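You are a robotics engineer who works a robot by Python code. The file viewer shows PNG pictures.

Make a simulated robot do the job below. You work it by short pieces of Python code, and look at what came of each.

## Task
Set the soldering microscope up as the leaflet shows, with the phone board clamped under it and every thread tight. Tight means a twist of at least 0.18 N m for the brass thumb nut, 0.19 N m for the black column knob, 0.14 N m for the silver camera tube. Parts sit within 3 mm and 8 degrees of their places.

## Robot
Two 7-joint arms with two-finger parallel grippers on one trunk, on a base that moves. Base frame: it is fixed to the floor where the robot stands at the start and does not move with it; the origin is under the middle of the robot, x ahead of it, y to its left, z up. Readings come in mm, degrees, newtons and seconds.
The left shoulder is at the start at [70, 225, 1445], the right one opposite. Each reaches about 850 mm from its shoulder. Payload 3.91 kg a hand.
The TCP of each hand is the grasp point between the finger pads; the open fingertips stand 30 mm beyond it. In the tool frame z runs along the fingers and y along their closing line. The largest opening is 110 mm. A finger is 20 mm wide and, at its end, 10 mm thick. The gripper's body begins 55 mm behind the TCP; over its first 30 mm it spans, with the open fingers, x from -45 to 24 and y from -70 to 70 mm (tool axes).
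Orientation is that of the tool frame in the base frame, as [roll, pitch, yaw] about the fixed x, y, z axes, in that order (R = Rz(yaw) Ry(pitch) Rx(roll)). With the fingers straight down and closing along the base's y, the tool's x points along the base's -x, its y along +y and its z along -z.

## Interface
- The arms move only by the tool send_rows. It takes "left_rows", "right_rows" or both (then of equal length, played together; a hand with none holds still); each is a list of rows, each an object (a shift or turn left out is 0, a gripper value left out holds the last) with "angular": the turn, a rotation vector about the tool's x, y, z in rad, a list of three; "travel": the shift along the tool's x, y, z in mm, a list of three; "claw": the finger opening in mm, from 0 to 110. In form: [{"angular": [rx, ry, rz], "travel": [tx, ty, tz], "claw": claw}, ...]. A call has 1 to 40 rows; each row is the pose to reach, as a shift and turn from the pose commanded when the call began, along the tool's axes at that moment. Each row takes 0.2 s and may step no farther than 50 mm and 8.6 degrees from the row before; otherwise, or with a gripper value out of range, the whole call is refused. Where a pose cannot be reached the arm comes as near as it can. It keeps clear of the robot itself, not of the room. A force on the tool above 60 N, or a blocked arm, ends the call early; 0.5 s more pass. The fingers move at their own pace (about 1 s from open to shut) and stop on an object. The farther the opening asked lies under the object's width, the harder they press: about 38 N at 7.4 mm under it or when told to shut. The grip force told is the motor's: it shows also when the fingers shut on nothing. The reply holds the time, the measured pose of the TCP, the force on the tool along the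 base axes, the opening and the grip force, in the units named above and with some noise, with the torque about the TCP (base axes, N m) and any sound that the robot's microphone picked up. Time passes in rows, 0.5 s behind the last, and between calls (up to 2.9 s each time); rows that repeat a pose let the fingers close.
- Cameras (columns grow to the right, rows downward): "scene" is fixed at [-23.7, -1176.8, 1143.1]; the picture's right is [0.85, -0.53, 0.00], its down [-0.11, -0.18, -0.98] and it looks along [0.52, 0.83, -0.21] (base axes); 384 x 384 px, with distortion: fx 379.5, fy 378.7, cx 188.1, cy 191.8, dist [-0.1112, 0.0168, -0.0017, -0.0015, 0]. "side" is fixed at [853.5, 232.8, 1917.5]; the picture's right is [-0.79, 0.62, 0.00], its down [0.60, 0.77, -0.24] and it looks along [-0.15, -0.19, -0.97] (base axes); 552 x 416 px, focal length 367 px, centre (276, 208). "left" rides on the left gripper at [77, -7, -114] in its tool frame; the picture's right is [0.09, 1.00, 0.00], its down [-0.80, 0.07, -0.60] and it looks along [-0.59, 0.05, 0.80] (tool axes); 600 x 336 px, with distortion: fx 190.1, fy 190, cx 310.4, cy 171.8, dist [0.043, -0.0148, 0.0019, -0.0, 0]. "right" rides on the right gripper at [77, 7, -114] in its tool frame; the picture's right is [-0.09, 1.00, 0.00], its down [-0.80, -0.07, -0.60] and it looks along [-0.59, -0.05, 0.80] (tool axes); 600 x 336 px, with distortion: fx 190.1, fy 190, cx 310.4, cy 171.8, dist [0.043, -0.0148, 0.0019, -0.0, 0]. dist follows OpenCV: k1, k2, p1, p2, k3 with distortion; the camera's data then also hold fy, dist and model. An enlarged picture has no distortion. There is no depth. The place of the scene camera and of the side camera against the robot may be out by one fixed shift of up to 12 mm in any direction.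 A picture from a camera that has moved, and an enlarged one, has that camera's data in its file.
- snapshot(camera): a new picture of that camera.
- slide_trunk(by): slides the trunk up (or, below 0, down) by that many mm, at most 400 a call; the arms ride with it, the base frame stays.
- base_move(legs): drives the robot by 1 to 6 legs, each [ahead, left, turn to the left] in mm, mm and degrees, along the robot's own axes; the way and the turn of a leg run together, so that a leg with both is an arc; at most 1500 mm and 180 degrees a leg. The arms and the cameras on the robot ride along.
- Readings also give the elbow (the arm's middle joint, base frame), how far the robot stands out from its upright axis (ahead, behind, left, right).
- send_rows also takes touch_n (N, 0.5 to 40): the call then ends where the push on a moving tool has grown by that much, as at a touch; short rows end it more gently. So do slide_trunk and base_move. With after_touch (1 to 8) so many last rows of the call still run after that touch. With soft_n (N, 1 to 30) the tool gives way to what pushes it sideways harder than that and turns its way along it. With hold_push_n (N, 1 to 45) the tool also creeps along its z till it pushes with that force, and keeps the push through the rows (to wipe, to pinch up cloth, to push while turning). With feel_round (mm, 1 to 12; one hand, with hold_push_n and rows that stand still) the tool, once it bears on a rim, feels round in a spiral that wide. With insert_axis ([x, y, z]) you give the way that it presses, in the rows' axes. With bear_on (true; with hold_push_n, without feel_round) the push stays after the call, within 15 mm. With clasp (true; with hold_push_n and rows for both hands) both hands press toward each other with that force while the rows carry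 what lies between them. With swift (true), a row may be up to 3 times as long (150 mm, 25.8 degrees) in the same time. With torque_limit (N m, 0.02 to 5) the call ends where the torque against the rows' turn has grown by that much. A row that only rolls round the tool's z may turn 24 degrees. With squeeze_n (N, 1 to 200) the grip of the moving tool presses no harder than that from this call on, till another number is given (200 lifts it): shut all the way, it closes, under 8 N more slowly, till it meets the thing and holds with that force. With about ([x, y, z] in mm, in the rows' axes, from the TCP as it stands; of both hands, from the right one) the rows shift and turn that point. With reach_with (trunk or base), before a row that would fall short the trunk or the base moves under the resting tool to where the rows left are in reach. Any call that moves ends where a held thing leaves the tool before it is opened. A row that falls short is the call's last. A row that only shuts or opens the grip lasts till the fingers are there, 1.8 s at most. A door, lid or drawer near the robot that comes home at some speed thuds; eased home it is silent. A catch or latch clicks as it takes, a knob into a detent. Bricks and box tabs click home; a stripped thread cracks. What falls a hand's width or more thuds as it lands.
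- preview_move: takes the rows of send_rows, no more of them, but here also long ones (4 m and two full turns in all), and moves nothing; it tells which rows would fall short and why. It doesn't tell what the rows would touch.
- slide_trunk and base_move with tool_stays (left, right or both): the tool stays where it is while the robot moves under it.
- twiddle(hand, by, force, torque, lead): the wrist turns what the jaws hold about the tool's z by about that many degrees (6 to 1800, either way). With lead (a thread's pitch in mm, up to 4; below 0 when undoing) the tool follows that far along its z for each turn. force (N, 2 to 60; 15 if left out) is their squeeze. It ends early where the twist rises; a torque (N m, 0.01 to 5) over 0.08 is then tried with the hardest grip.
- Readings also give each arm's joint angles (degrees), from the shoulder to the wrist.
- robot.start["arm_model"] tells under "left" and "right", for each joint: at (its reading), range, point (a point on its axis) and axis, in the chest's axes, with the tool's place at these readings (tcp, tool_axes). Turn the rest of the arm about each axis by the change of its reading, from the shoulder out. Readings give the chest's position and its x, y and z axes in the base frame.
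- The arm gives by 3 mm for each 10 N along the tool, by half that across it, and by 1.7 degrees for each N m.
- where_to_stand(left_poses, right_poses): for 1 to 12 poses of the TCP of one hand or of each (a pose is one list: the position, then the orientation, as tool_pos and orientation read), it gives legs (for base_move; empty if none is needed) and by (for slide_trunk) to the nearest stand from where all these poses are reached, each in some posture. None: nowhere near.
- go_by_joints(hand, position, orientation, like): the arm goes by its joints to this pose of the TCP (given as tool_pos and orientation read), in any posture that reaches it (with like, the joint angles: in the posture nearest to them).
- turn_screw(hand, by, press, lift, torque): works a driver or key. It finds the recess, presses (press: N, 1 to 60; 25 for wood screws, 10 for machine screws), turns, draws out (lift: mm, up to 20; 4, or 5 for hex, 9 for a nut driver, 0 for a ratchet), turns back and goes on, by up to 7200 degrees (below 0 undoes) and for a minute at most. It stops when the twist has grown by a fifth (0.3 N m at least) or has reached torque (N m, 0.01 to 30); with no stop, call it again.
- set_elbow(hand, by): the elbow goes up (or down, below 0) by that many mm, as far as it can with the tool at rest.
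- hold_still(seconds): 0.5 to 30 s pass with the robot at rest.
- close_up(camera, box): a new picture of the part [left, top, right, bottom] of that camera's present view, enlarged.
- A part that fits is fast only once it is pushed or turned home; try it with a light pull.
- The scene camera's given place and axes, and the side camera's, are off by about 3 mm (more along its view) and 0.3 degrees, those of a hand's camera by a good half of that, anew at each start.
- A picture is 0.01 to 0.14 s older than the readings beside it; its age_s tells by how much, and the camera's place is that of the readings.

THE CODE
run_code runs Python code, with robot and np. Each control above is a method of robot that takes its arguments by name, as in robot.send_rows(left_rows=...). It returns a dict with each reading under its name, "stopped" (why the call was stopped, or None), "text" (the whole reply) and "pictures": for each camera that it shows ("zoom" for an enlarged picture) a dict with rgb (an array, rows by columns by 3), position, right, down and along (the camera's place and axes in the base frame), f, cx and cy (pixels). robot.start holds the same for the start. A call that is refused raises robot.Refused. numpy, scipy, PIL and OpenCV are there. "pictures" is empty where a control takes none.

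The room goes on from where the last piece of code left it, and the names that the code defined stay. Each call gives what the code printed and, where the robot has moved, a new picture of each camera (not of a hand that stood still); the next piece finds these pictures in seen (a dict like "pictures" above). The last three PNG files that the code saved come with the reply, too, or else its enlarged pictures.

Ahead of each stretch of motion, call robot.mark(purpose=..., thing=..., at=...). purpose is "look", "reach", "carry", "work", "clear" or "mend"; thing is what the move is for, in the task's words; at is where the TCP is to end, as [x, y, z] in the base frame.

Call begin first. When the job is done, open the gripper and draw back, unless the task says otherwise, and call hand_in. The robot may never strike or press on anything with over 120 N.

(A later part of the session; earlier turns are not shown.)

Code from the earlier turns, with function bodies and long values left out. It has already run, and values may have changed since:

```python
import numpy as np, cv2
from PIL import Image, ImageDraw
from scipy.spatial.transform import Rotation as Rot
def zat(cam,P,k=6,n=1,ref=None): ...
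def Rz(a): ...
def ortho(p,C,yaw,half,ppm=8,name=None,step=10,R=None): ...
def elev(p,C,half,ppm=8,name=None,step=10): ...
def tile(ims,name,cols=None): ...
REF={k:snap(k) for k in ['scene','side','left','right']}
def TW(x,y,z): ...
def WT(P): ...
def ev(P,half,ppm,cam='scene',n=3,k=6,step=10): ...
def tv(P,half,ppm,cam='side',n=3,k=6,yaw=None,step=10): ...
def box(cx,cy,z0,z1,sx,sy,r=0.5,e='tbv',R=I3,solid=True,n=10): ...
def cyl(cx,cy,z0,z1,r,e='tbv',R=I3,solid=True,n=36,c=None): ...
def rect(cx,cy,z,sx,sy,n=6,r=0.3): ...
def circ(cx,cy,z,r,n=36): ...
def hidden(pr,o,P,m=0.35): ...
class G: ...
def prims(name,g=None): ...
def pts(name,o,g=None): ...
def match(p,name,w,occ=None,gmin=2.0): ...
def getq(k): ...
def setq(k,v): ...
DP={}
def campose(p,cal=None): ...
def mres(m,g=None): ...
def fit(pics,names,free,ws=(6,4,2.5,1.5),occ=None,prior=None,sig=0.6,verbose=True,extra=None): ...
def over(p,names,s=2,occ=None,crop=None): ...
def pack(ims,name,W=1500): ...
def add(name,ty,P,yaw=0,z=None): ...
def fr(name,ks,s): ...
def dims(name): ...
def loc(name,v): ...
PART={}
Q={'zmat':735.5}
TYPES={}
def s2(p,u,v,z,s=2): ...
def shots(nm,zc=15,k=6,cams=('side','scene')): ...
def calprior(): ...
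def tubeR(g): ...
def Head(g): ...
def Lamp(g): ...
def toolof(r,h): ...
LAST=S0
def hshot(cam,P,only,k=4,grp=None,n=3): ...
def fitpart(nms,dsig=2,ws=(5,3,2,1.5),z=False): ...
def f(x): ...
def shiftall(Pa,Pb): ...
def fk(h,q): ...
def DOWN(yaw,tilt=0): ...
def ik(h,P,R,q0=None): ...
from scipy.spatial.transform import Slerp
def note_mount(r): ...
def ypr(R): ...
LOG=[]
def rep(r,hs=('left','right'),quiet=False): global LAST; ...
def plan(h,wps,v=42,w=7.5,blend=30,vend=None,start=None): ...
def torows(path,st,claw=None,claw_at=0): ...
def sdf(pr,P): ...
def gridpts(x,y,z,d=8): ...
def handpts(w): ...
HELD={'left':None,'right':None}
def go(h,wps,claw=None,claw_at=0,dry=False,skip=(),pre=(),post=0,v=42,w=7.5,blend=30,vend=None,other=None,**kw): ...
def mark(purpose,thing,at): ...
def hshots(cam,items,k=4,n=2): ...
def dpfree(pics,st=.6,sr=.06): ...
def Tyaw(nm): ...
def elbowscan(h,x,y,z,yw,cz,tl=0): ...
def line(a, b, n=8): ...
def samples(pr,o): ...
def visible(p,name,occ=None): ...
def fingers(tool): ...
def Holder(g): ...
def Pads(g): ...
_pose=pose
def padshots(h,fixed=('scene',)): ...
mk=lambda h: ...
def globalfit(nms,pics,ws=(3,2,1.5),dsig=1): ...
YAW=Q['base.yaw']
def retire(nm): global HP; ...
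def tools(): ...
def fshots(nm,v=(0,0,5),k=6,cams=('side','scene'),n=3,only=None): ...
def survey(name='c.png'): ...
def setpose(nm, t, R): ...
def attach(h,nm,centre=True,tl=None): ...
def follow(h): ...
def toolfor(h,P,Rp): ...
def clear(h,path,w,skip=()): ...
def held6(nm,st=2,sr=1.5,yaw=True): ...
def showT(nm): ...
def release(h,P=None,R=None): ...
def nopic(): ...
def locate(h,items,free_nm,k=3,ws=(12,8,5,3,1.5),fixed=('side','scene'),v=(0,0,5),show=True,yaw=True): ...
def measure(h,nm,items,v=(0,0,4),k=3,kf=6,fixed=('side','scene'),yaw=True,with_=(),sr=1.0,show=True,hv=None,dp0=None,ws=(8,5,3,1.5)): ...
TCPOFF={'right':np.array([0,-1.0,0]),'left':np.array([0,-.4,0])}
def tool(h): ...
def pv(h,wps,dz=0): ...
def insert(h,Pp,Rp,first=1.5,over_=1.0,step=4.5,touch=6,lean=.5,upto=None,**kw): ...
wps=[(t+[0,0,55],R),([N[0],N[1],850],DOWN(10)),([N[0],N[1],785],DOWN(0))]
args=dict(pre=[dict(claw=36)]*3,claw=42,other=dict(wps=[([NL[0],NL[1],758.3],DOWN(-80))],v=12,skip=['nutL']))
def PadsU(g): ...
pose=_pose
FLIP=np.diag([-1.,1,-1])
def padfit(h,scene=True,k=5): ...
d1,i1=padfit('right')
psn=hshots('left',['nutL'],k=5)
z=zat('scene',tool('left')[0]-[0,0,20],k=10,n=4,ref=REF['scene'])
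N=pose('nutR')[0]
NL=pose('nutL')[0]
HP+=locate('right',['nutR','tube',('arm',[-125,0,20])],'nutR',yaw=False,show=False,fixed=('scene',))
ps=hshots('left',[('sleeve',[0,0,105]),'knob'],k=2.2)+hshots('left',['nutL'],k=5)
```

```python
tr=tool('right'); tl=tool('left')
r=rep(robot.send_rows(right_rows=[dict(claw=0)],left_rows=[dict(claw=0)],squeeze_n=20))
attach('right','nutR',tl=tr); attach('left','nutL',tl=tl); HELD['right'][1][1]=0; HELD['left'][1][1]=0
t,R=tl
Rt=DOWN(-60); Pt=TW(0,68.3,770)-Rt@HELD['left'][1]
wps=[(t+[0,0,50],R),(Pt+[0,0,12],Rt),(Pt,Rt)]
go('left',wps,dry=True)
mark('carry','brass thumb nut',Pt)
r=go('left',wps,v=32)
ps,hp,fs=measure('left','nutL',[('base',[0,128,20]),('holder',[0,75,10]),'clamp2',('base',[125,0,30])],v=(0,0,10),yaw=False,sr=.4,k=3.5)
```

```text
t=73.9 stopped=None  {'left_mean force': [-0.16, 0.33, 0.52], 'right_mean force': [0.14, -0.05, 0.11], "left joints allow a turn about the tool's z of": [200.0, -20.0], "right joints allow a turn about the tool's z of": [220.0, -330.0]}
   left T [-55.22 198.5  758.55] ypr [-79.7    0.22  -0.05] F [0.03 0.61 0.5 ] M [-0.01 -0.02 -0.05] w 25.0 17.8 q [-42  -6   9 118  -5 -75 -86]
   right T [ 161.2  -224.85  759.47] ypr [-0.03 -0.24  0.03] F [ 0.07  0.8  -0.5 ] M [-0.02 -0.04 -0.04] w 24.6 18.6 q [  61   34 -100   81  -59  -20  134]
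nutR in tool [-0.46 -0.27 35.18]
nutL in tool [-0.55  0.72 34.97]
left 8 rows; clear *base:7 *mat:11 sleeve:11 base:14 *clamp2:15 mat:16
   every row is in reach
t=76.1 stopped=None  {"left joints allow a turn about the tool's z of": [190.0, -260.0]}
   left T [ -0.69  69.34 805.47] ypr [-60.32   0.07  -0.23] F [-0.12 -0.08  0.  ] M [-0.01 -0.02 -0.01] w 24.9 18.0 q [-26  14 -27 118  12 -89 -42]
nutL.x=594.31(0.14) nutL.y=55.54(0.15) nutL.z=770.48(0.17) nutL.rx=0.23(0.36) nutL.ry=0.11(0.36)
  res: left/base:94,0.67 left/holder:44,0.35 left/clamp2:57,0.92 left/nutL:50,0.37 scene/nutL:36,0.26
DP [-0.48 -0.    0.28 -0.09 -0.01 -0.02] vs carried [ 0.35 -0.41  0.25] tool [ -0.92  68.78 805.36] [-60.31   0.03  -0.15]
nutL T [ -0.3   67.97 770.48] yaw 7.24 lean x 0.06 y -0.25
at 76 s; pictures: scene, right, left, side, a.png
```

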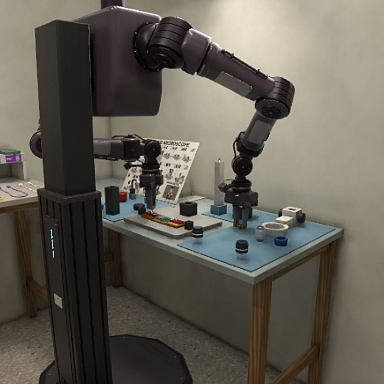

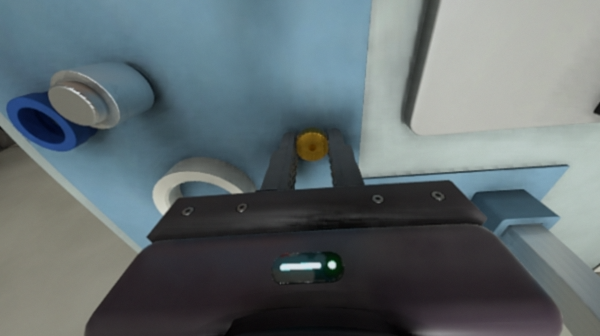

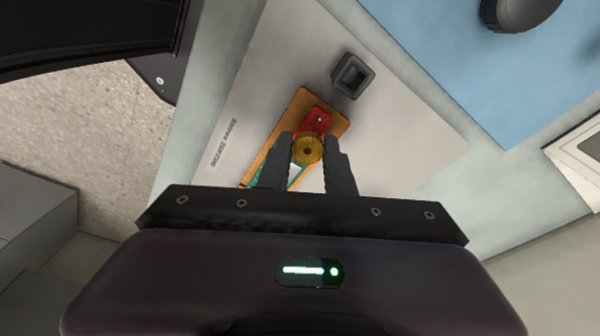

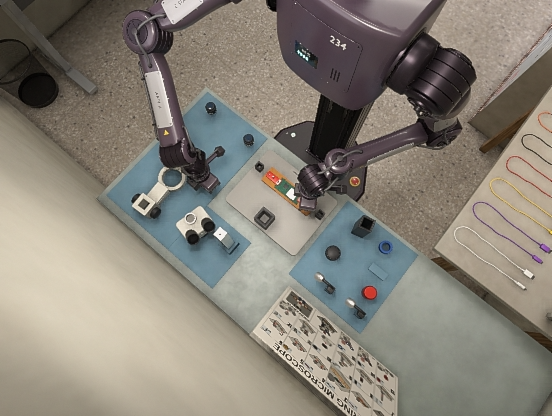

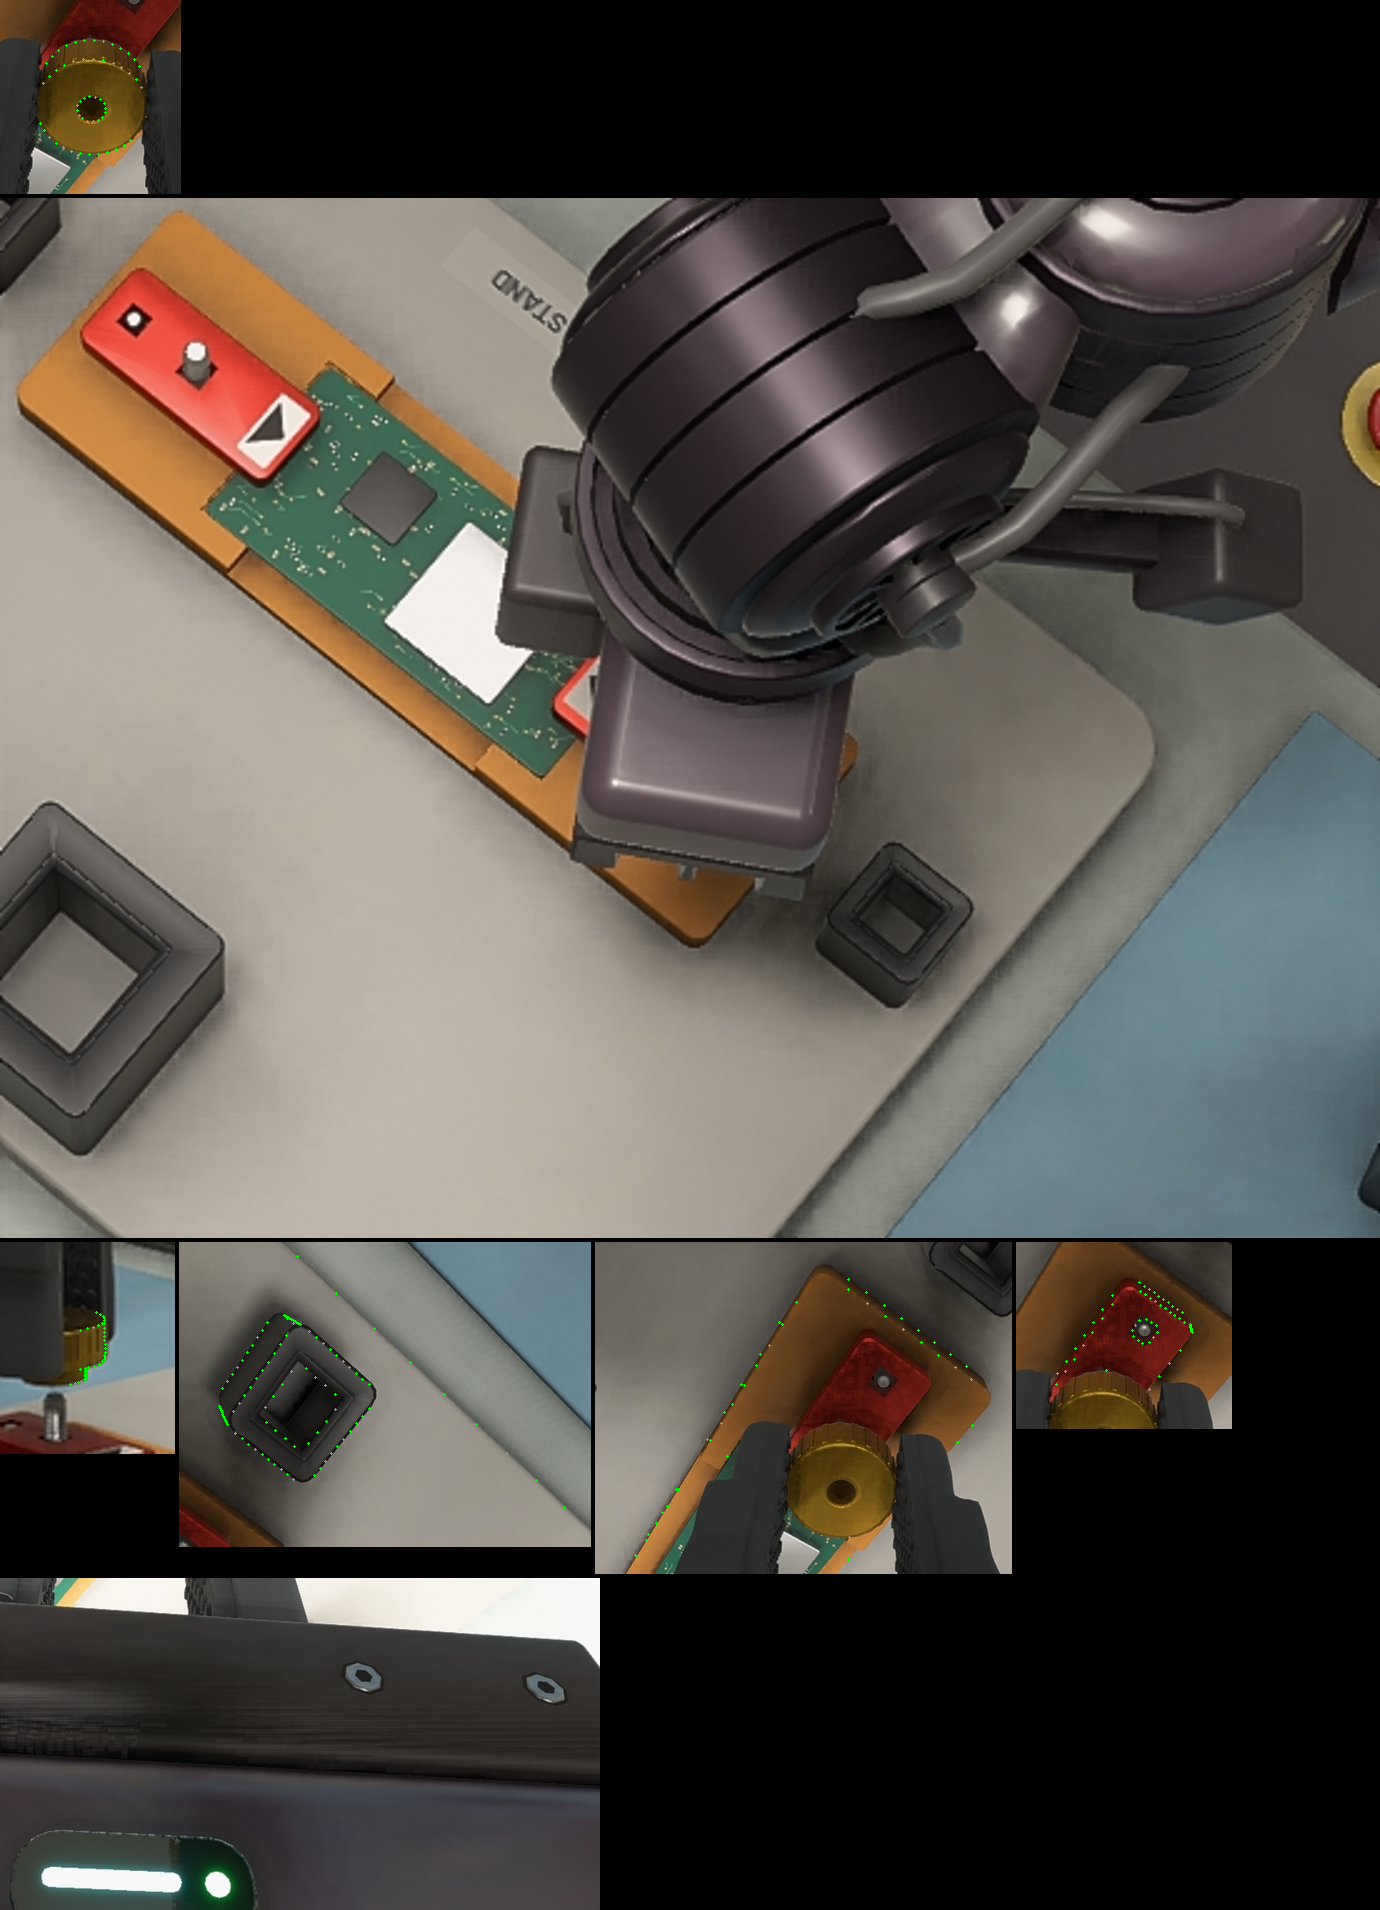

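```python
_over=over
def over(p,names,s=2,occ=None,crop=None):
    if crop is not None and not any(visible(p,n,occ)[3].any() for n in names): return Image.new('RGB',(8,8))
    return _over(p,names,s,occ,crop)
mark('carry','brass thumb nut',TW(0,68.3,799))
r=insert('left',TW(0,68.3,755),Rz(Q['nutL.yaw']),first=1.5,step=1.6,touch=4,lean=.3)
ps,hp,fs=measure('left','nutL',[('base',[0,128,20]),('holder',[0,75,10])],v=(0,0,10),yaw=False,sr=.4,k=3.5,fixed=('scene',),ws=(5,3,1.5))
```

```text
to go 15.5 lateral [0.3  0.33 0.  ]
t=78.8 stopped=stopped in row 11 (left hand): the force on the tool changed by as much as was asked; the commanded pose now lies on the row's line, as far along as the tool got  {"left joints allow a turn about the tool's z of": [200.0, -270.0], 'stopped in row 11 (left hand)': "the force on the tool changed by as much as was asked; the commanded pose now lies on the row's line, as far along as the tool got"}
   left T [ -0.76  69.51 795.58] ypr [-60.32   0.01  -0.24] F [ 2.41  1.22 -1.3 ] M [ 0.03 -0.06  0.02] w 24.9 17.5 q [-26  14 -26 116  12 -87 -42]
nutL T [ -0.13  68.76 760.7 ] yaw 7.23 lean x 0.03 y -0.34
nutL.x=594.48(0.13) nutL.y=55.73(0.15) nutL.z=759.27(0.18) nutL.rx=0.49(0.36) nutL.ry=0.16(0.35)
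  res: left/base:94,0.59 left/holder:45,0.31 left/nutL:53,0.39 scene/nutL:37,0.20
DP [-0.72 -0.34  1.59  0.    0.11 -0.02] vs carried [-0.01  0.12  0.08] tool [ -0.76  68.71 794.08] [-60.24  -0.06  -0.29]
nutL T [ -0.1   68.13 759.27] yaw 7.32 lean x 0.05 y -0.51
at 79 s; pictures: scene, left, side, a.png
```

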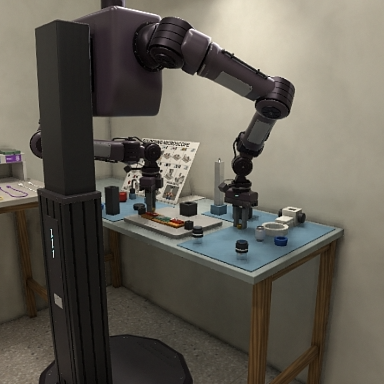

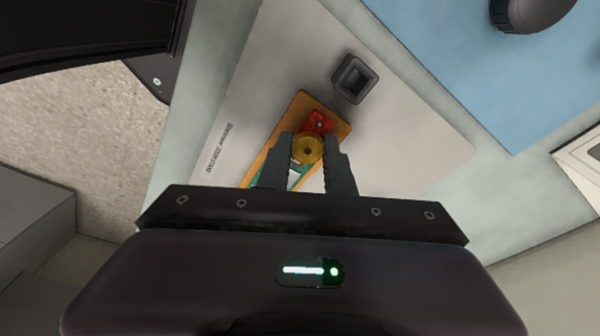

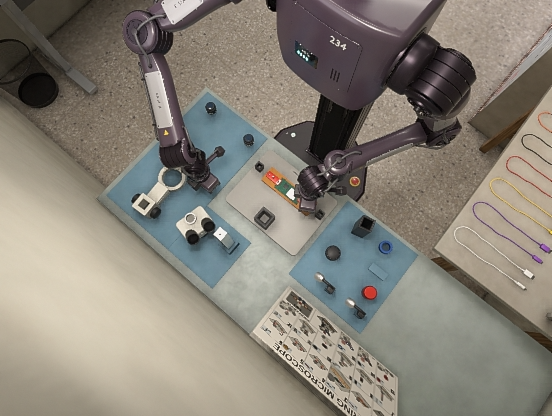

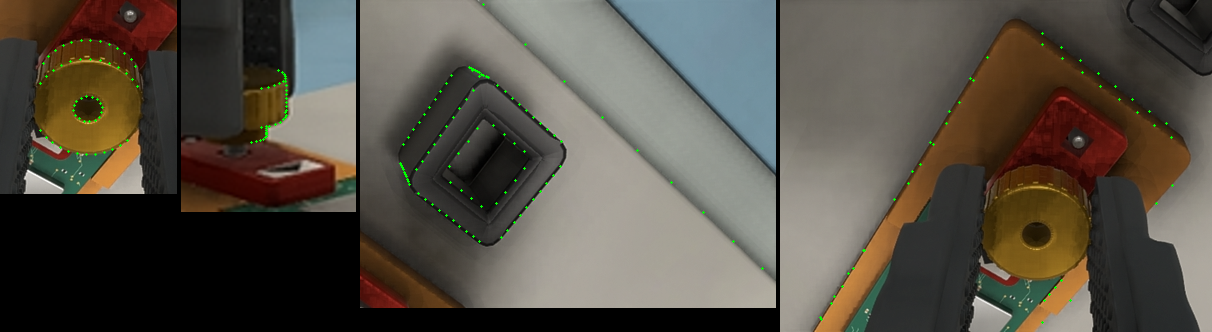

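```python
mark('work','brass thumb nut',TW(0,68.3,790))
r=rep(robot.twiddle(hand='left',by=1800,force=15,torque=0.26,lead=1.0),['left'])
release('left',TW(0,68.3,755),Rz(0))
def scenez(P,k=10,s=2,names=()):
    z=zat('scene',P,k=k,n=4,ref=REF['scene']); z['tools']=tools()
    return over(z,names,s) if names else Image.fromarray(z['rgb']).resize((int(384*s),)*2,Image.BICUBIC)
scenez(TW(0,50,760),names=['nutL']).save('a.png')
```

```text
t=138.0 stopped=None  {'left_mean force': [0.6, 0.26, -1.39], 'right_mean force': [0.09, 0.05, 0.08], 'fingers rolled': 1080.0, 'strokes': 7}
   left T [  0.94  67.26 790.14] ypr [118.36   0.26  -0.24] F [-0.32 -0.54 -0.1 ] M [-0.02  0.   -0.03] w 38.3 0.2 q [ -17    3   -8  108  -85  -90 -148]
at 138 s; pictures: scene, left, side, a.png
```

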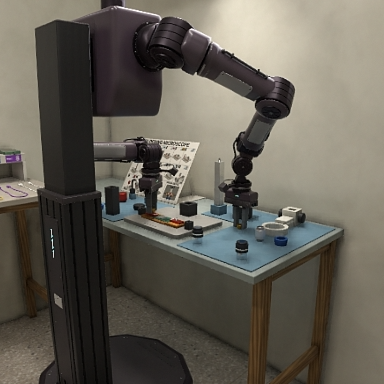

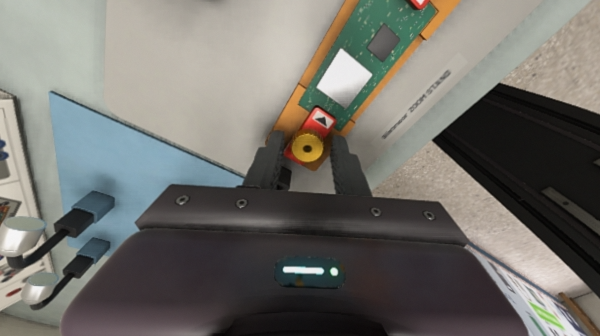

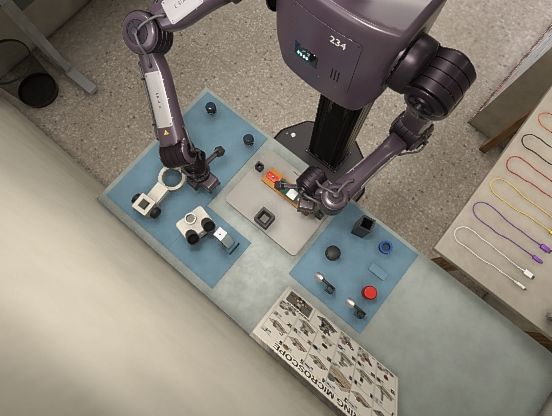

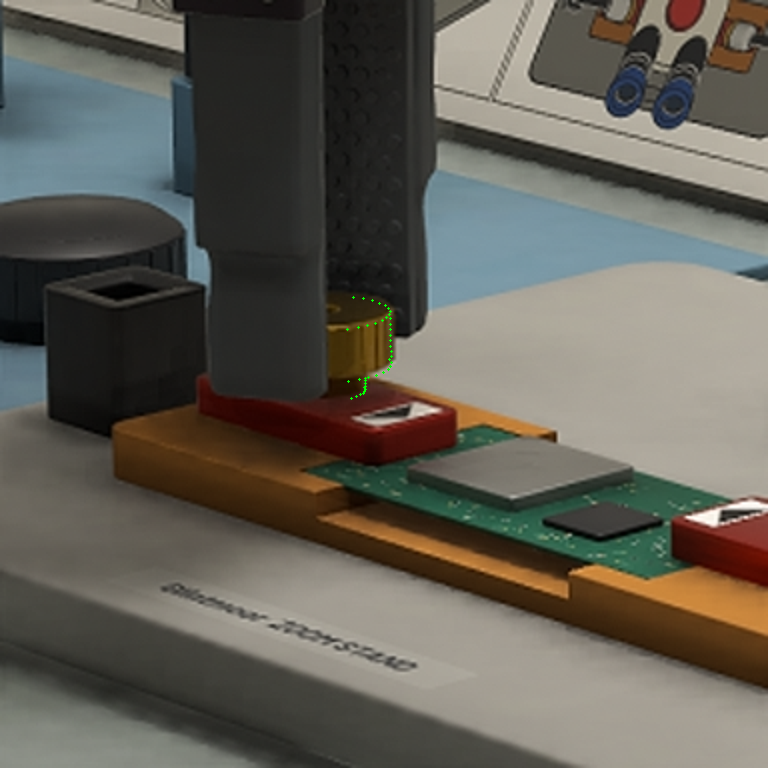

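```python
print(LOG[-1]['text'])
ps=hshots('left',['board',('holder',[0,40,10]),'clamp2'],k=3)
fit(ps,list(PART),dpfree(ps,1.5,.1),ws=(12,8,5,3,1.5),prior={k:0 for k in dpfree(ps)})
p2=hshots('left',['nutL'],k=5)+fshots('nutL',(0,0,8),cams=('scene',))
fit(p2,['nutL'],{'nutL.x':.5,'nutL.y':.5,'nutL.z':2},ws=(5,3,1.5)); showT('nutL'); t,R=tool('left'); print(WT(t),R.T@(pose('nutL')[0]-t))
pack([over(p,['nutL'],2 if p['cam']=='left' else 4,crop=50) for p in p2],'a.png')
```

```text
time: 138.0
left_tool_pos: [595.9, 56.2, 791.0]
left_orientation: [179.9, 0.3, -49.4]
left_force: [-0.2, -0.6, -0.1]
left_mean force: [0.6, 0.26, -1.39]
left_torque: [-0.02, 0.0, -0.03]
left_grip_width: 38.3
left_gripper_force: 0.2
left_joint angles: [-17.4, 3.4, -8.1, 107.5, -84.7, -89.5, -148.3]
left_elbow: [297.2, 109.3, 1002.4]
right_tool_pos: [811.4, -195.9, 758.2]
right_orientation: [179.9, 0.1, -167.8]
right_force: [-0.5, -0.4, 0.4]
right_mean force: [0.09, 0.05, 0.08]
right_torque: [-0.01, -0.01, 0.03]
right_grip_width: 24.6
right_gripper_force: 17.5
right_joint angles: [60.6, 34.4, -100.2, 81.2, -58.8, -19.8, 133.7]
right_elbow: [718.7, -429.6, 1163.8]
trunk travel left (down, up): [-791.0, 149.0]
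robot x, y, heading: [349.5, -125.8, 12.5]
stands out: [513.0, 265.0, 292.0, 452.0]
chest position: [353.4, -123.1, 1295.3]
chest axes: [[0.9767, 0.2144, -0.003], [-0.2144, 0.9767, 0.0005], [0.003, 0.0002, 1.0]]
fingers rolled: 1080.0
strokes: 7

  res: left/board:86,0.28 left/holder:40,0.36 left/clamp2:67,0.72
nutL.x=594.89(0.07) nutL.y=55.62(0.07) nutL.z=755.95(0.16)
  res: left/nutL:75,0.67 scene/nutL:48,0.39
nutL T [  0.27  67.93 755.95] yaw -12.25 lean x 0.00 y 0.00
[ -0.33  69.07 791.28] [ 1.48 -0.09 35.32]
at 138 s; pictures: a.png
```

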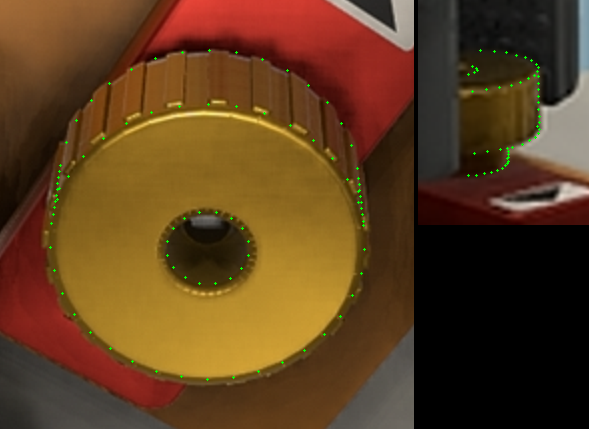

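```python
r=rep(robot.twiddle(hand='left',by=900,force=15,torque=0.26,lead=1.0),['left'])
print(r['text'].split('chest axes')[1])
nopic()
```

```text
t=181.7 stopped=the twist at the wrist rose to the torque asked for  {'left_mean force': [0.33, 0.38, -0.1], 'right_mean force': [0.08, -0.07, 0.01], 'fingers rolled': 371.0, 'strokes': 5}
   left T [  1.53  65.96 790.08] ypr [-83.64  -0.14  -0.63] F [-0.16 -0.27  0.2 ] M [ 0.02 -0.01 -0.01] w 39.5 0.0 q [-26  13 -21 115 -14 -86 -45]
: [[0.9767, 0.2144, -0.0028], [-0.2144, 0.9767, 0.0004], [0.0028, 0.0002, 1.0]]
fingers rolled: 371.0
strokes: 5
stopped: the twist at the wrist rose to the torque asked for
at 182 s; pictures: scene, left, side, a.png
```

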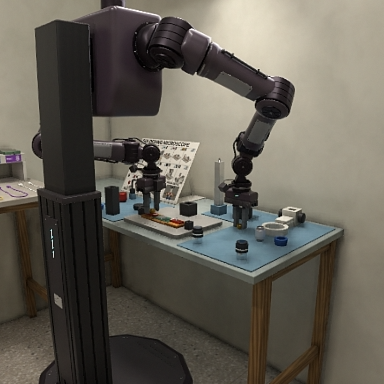

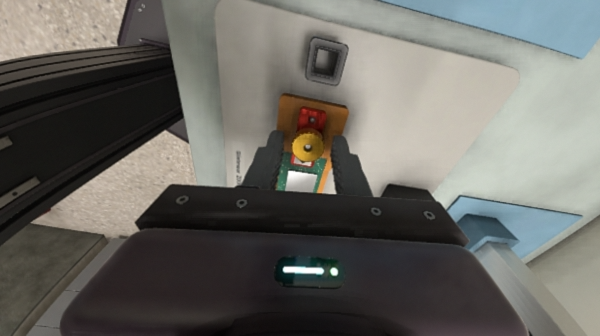

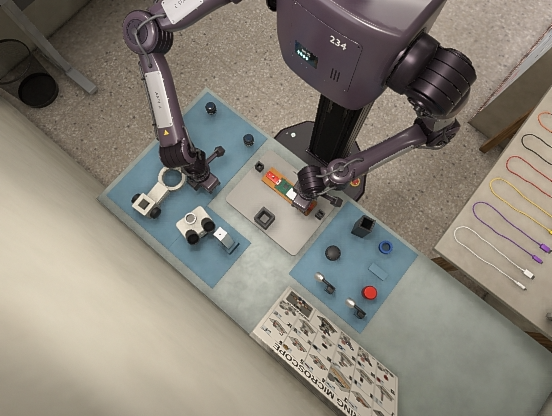

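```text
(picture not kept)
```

```python
setpose('nutL',TW(0,68.3,755),Rz(0))
for n in('lamp1','lamp2'):
    dz=750.7-Q[n+'.z']; Q[n+'.z']=750.7
Q['Lamp.h']=22.1;Q['Lamp.hz']-=2.4;Q['Lamp.h2']=50
def Lamp(g):
    R=Rot.from_euler('y',g('tilt'),degrees=True).as_matrix();c=np.array([g('hx'),0,g('hz')])
    return [box(0,0,0,g('h'),g('s'),g('s'),1,'tbv'),cyl(0,0,g('h'),g('h2'),g('r'),'v'),cyl(0,0,0,g('hl'),g('hr'),'tv',R=R,c=c),box(20,0,48,69,50,9,1,''),box(0,0,-g('pl',20),0,g('ps',12),g('ps'),.3,'bv',n=6)]
TYPES['Lamp']=Lamp
tl,Rl=tool('left'); t,R=tool('right'); L=pose('lamp1')[0]
Rt=DOWN(30); Pt=TW(0,-68.3,770)-Rt@HELD['right'][1]
wps=[(t+[0,0,60],R),(Pt+[0,0,20],Rt),(Pt,Rt)]
args=dict(v=26,other=dict(wps=[(tl+[0,0,65],Rl),(TW(100,230,900),DOWN(40)),([L[0],L[1],865],DOWN(Tyaw('lamp1')+180))],claw=40))
go('right',wps,dry=True,**args)
print(Tyaw('lamp1'),Tyaw('lamp2'))
print(pv('left',[(0,68,850,-84),(100,230,900,40),(164,298,865,89),(164,298,786,89),(164,298,850,89),(70,60,880,-10),(0,-128,850,-90),(0,-128,799,-90)]))
nopic()
```

```text
right 14 rows; clear *base:7 *mat:8 mat:13 base:14 *clamp1:15 clamp1:20
left 28 rows; clear nutL:6 base:17 clamp2:18 lamp1:21 holder:24 board:25
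   left hand would fall short: row 10, 11, 12, 13, 14, 15, 16, 17, 18, 19, 20, 21, 22, 23, 24, 25, 26, 27, 28 (row 10: the arm would meet the robot's body; short by 6.0 mm and 4.0 degrees; another posture of the arm reaches the last pose; with reach_with the robot looks for a place from which the rows are in reach)
-90.89709642365395 -90.69394566174797
left hand would fall short: row 2, 3, 4, 5, 6, 7 (row 2: the arm would meet the robot's body; short by 109.0 mm and 69.0 degrees; another posture of the arm reaches the last pose; with reach_with the robot looks for a place from which the rows are in reach)
at 182 s; pictures: scene, side, a.png
```

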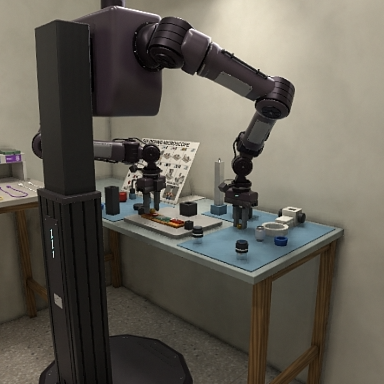

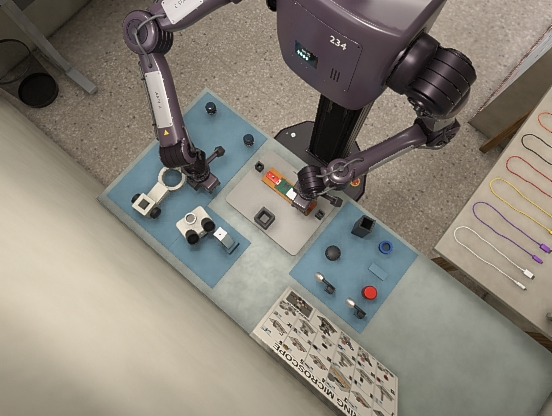

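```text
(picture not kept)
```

```python
A=[(0,68,855,-84),(164,298,865,-91),(164,298,786,-91),(164,298,850,-91),(20,140,850,-90),(0,128,799,-90),(0,128,900,-90)]
opts=dict(
 a=A+[(164,414,900,-60),(164,414,870,89),(164,414,786,89),(164,414,850,89),(90,100,900,-10),(0,-128,850,-90),(0,-128,799,-90)],
 b=A+[(100,300,900,0),(164,414,870,89),(164,414,786,89),(164,414,850,89),(90,100,900,-10),(0,-128,850,-90),(0,-128,799,-90)],
 c=A+[(164,414,870,-91),(164,414,786,-91),(164,414,850,-91),(150,200,900,10),(100,0,880,90),(0,-128,850,90),(0,-128,799,90)],
 d=[(0,68,855,-84),(164,298,900,-40),(164,298,865,89),(164,298,786,89),(164,298,850,89),(70,60,880,-10),(0,-128,850,-90),(0,-128,799,-90),(0,-128,900,-90),(164,414,900,-91),(164,414,786,-91),(164,414,850,-91),(0,128,850,-90),(0,128,799,-90)],
 e=[(0,68,855,-84),(150,230,900,0),(164,298,865,89),(164,298,786,89),(164,298,850,89),(70,60,880,-10),(0,-128,850,-90),(0,-128,799,-90),(0,-128,900,-90),(164,414,900,-91),(164,414,786,-91),(164,414,850,-91),(0,128,850,-90),(0,128,799,-90)])
for k,o in opts.items(): print(k,pv('left',o)[:170])
nopic()
```

```text
a left hand would fall short: row 9, 10, 11, 12, 13 (row 9: the arm would meet the robot's body; short by 14.0 mm and 72.0 degrees; another posture of the arm reaches the l
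b left hand would fall short: row 8, 9, 10, 11, 12, 13 (row 8: the arm would meet the robot's body; short by 17.0 mm and 7.0 degrees; another posture of the arm reaches the
c left hand would fall short: row 11, 12, 13, 14 (row 11: the arm would meet the robot's body; short by 55.0 mm and 25.0 degrees; another posture of the arm reaches the las
d left hand would fall short: row 3, 4, 5, 6, 7 (row 3: the arm would meet the robot's body; short by 25.0 mm and 94.0 degrees; another posture of the arm reaches the last 
e left hand would fall short: row 2, 3, 4, 5, 6, 7 (row 2: the arm would meet the robot's body; short by 65.0 mm and 24.0 degrees; another posture of the arm reaches the la
at 182 s; pictures: scene, side, a.png
```

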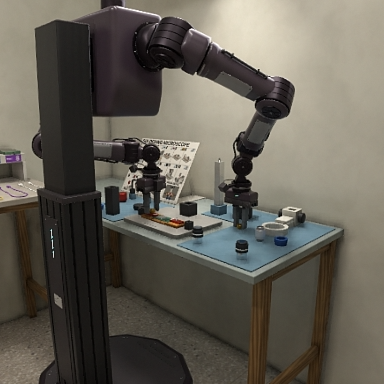

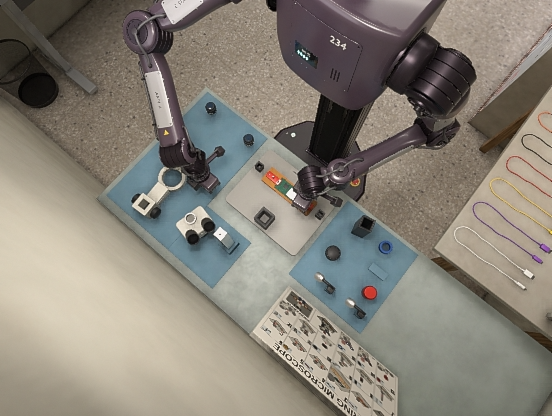

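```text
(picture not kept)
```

```python
tail=[(164,298,786,89),(164,298,835,89),(130,150,840,20),(40,-60,850,-80),(0,-128,840,-90),(0,-128,799,-90)]
opts=dict(
 a=[(0,68,825,-84),(80,130,830,0),(140,200,850,89),(164,298,865,89)]+tail,
 b=[(0,68,825,-84),(20,90,825,40),(100,180,840,89),(164,298,865,89)]+tail,
 c=[(0,68,825,-84),(150,150,830,-40),(164,200,840,89),(164,298,865,89)]+tail,
 d=[(0,68,825,-84),(100,220,830,-20),(120,298,830,89),(164,298,830,89)]+tail)
for k,o in opts.items(): print(k,pv('left',o)[:170])
A=[(0,68,835,-84),(164,298,865,-91),(164,298,786,-91),(164,298,835,-91),(20,140,835,-90),(0,128,799,-90),(0,128,870,-90)]
opts=dict(
 c=A+[(164,414,870,-91),(164,414,786,-91),(164,414,830,-91),(90,330,830,-60),(110,150,830,30),(60,0,860,90),(0,-128,850,90),(0,-128,799,90)],
 e=A+[(164,414,870,-91),(164,414,786,-91),(164,414,830,-91),(100,200,850,-91),(60,0,850,-170),(0,-128,850,-270),(0,-128,799,-270)],
 f=A+[(100,300,860,-170),(164,414,870,-270),(164,414,786,-270),(164,414,830,-270),(100,200,850,-200),(60,0,850,-120),(0,-128,850,-90),(0,-128,799,-90)])
for k,o in opts.items(): print(k,pv('left',o)[:170])
nopic()
```

```text
a left hand would fall short: row 2, 3, 4, 5, 8, 9, 10 (row 2: the arm would meet the robot's body; short by 17.0 mm and 14.0 degrees; another posture of the arm reaches th
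b left hand would fall short: row 8, 9, 10 (row 8: the arm would meet the robot's body; short by 171.0 mm and 75.0 degrees; another posture of the arm reaches the last pose
c left hand would fall short: row 3, 4, 5, 6, 7, 8 (row 3: the arm would meet the robot's body; short by 40.0 mm and 97.0 degrees; another posture of the arm reaches the la
d left hand would fall short: row 3, 4, 5, 6, 7, 8 (row 3: the arm would meet the robot's body; short by 62.0 mm and 83.0 degrees; another posture of the arm reaches the la
c left hand would fall short: row 12, 13, 14, 15 (row 12: the arm would meet the robot's body; short by 60.0 mm and 30.0 degrees; another posture of the arm reaches the las
e left hand would fall short: row 13, 14 (row 13: the arm would meet the robot's body; short by 82.0 mm and 151.0 degrees; another posture of the arm reaches the last pose;
f left hand would fall short: row 9, 10, 11, 12 (row 9: the arm would meet the robot's body; short by 38.0 mm and 75.0 degrees; another posture of the arm reaches the last
at 182 s; pictures: scene, side, a.png
```

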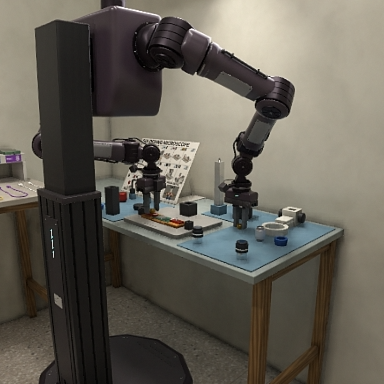

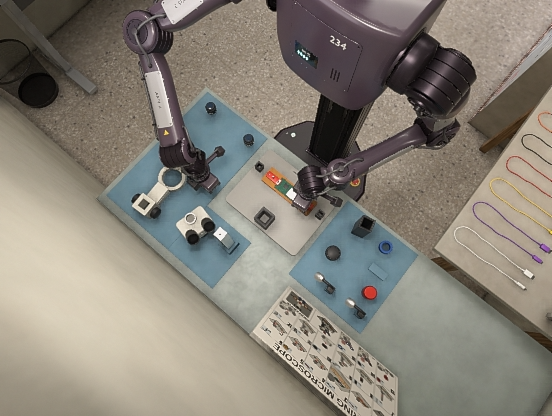

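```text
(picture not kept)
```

```python
def simq(h,wps,q0,cz,n=12):
    q=np.array(q0,float); out=[]; c=WT(LAST['chest position']); c[2]=cz
    P0,R0,_=fk(h,q)
    for a in wps:
        P1=np.array(a[:3])-c; R1=Rz(-YAW)@DOWN(*a[3:]); sl=Slerp([0,1],Rot.from_matrix([R0,R1]))
        for s in np.linspace(0,1,n+1)[1:]:
            P=P0+(P1-P0)*s; R=sl(s).as_matrix()
            for it in range(3):
                t,Rt,_=fk(h,q); e=np.r_[(P-t)/1000,Rot.from_matrix(R@Rt.T).as_rotvec()]; J=np.zeros((6,7))
                for j in range(7):
                    d=q.copy();d[j]+=.1;t2,R2,_=fk(h,d);J[:,j]=np.r_[(t2-t)/1000,Rot.from_matrix(R2@Rt.T).as_rotvec()]/.1
                q=q+np.linalg.pinv(J,1e-4)@e
        P0,R0=P1,R1; out.append(str(np.round(q).astype(int).tolist()).replace(' ',''))
    return ' '.join(out)
import time
tail=[(164,298,786,89),(164,298,835,89),(130,150,840,20),(40,-60,850,-80),(0,-128,840,-90),(0,-128,799,-90)]
for dz in(-80,-110,-150):
    t0=time.time()
    print(dz,'1',pv('left',[(100,230,880,40),(164,298,865,89)]+tail,dz)[:130])
    print(dz,'2',pv('left',[(164,298,865,-91),(164,298,786,-91),(164,298,835,-91),(20,140,835,-90),(0,128,799,-90),(0,128,880,-90),(100,300,880,20),(164,414,870,89),(164,414,786,89),(164,414,835,89),(110,150,860,0),(0,-128,850,-90),(0,-128,799,-90)],dz)[:130],time.time()-t0)
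print(simq('left',[(0,68,825,-84),(20,90,825,40),(100,180,840,89),(164,298,865,89)]+tail,LAST['left_joint angles'],1295))
print(simq('left',[(0,68,825,-84),(80,130,830,0),(140,200,850,89),(164,298,865,89)],LAST['left_joint angles'],1295))
nopic()
```

```text
-80 1 every row is in reach
-80 2 every row is in reach 1.4848153591156006
-110 1 every row is in reach
-110 2 every row is in reach 1.0615451335906982
-150 1 every row is in reach
-150 2 every row is in reach 0.9849405288696289
[-28,9,-18,121,-16,-92,-48] [-22,14,-28,118,34,-93,37] [-10,10,-14,109,48,-101,57] [4,10,5,96,42,-104,42] [5,1,12,84,40,-89,37] [4,6,7,92,42,-99,40] [-7,4,-9,106,19,-99,10] [-8,3,-38,108,-14,-100,-29] [-4,1,-50,102,-15,-99,-25] [-3,2,-51,95,-15,-92,-24]
[-28,9,-18,121,-16,-92,-48] [-16,5,-12,113,15,-96,-2] [-2,10,-11,103,47,-103,54] [4,10,5,96,43,-105,42]
at 182 s; pictures: scene, side, a.png
```

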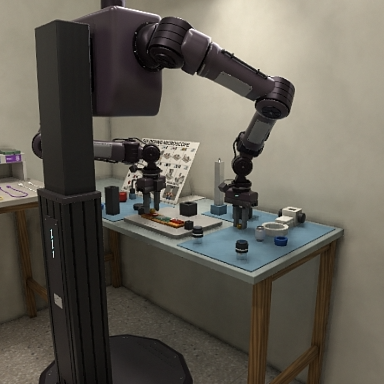

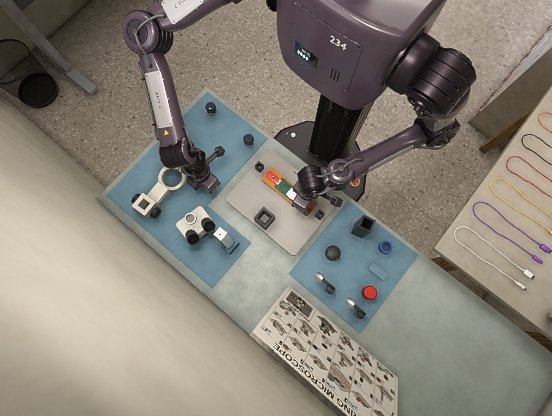

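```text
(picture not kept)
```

```python
mark('carry','brass thumb nut',TW(0,-68.3,805))
r=rep(robot.slide_trunk(by=80))
L=pose('lamp1')[0]
Rt=DOWN(30); Pt=TW(0,-68.3,770)-Rt@HELD['right'][1]
wps=[(Pt+[0,0,25],Rt),(Pt,Rt)]
args=dict(v=22,other=dict(wps=[([L[0],L[1],875],DOWN(-90.5)),([L[0],L[1],850],DOWN(-90.5))],claw=40))
go('right',wps,dry=True,**args)
nopic()
```

```text
t=183.3 stopped=None  {}
   left T [  1.28  66.67 869.09] ypr [-83.72  -0.21  -0.66] F [ 0.27 -0.16  0.3 ] M [-0.04 -0.01  0.  ] w 39.5 0.1 q [-26  13 -21 115 -13 -86 -46]
   right T [ 160.42 -223.8   838.23] ypr [-0.1  -0.19  0.03] F [ 0.46  0.72 -0.1 ] M [ 0.01 -0.01 -0.03] w 24.6 17.5 q [  61   34 -100   81  -59  -20  134]
right 14 rows; clear *base:7 base:14 *clamp1:15 clamp1:20 *holder:22 *board:26
left 10 rows; clear lamp1:15 lamp2:46 nutL:69 lst1:70 base:75 leaflet:80
   every row is in reach
at 183 s; pictures: scene, right, left, side, a.png
```

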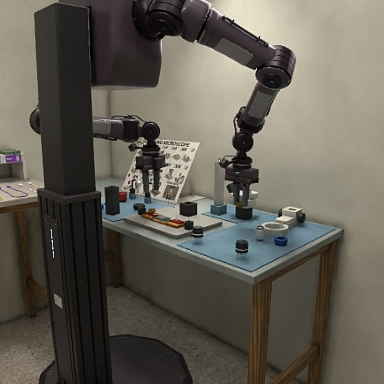

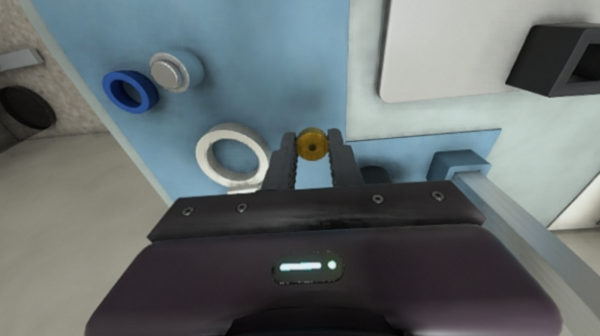

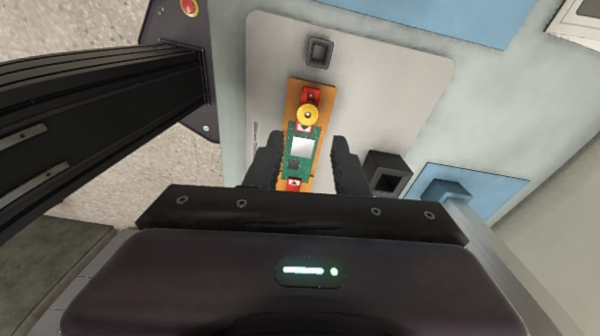

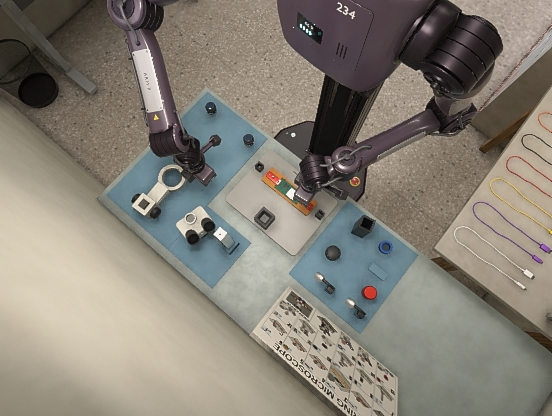

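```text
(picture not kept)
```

```python
ps=hshots('left',['board',('holder',[0,60,10]),'nutL','clamp1'],k=4)
fit(ps,list(PART),dpfree(ps,1.5,.1),ws=(12,8,5,3,1.5),prior={k:0 for k in dpfree(ps)})
sk=hshots('left',[('base',[0,128.3,20]),('base',[125,0,35])],k=6,n=3); HP+=ps+sk
ortho(sk[0],loc('base',[0,128.3,26.2]),YAW,17,20,None,2).point(lambda v:min(255,int(255*(v/255)**.6))).save('b.png')
mark('carry','brass thumb nut',Pt)
r=go('right',wps,**args)
ps,hp,fs=measure('right','nutR',[('base',[0,-128,20]),('holder',[0,-75,10]),'clamp1','board','eye1'],v=(0,0,10),yaw=False,sr=.4,k=3.5,fixed=('scene',))
```

```text
res: left/board:85,0.25 left/holder:48,0.15 left/nutL:81,1.01 left/clamp1:40,0.63
t=187.2 stopped=None  {"left joints allow a turn about the tool's z of": [170.0, -240.0], "right joints allow a turn about the tool's z of": [220.0, -330.0]}
   right T [ -1.04 -68.8  806.92] ypr [30.05 -0.03 -0.04] F [ 0.1  -0.02 -0.3 ] M [-0.02  0.04 -0.01] w 24.7 18.7 q [  52   15 -110   89  -58  -36  130]
   left T [163.34 297.74 849.81] ypr [-90.69   0.03  -0.04] F [-0.79 -0.34 -0.5 ] M [0.   0.05 0.  ] w 39.5 0.0 q [  3   3  23  83 -29 -87 -85]
out of view eye1
nutR.x=621.20(0.13) nutR.y=-78.08(0.16) nutR.z=771.66(0.13) nutR.rx=0.14(0.35) nutR.ry=0.14(0.34)
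  res: right/base:97,0.70 right/holder:47,0.40 right/clamp1:47,1.03 right/board:47,0.25 right/nutR:50,0.40 scene/nutR:72,0.23
DP [ 0.64 -1.79 -0.68 -0.03  0.02  0.07] vs carried [0.11 0.33 0.46] tool [ -2.94 -68.93 806.44] [30.   -0.04 -0.1 ]
nutR T [ -2.37 -68.31 771.66] yaw 17.70 lean x 0.10 y -0.17
at 187 s; pictures: scene, right, left, side, b.png, a.png
```

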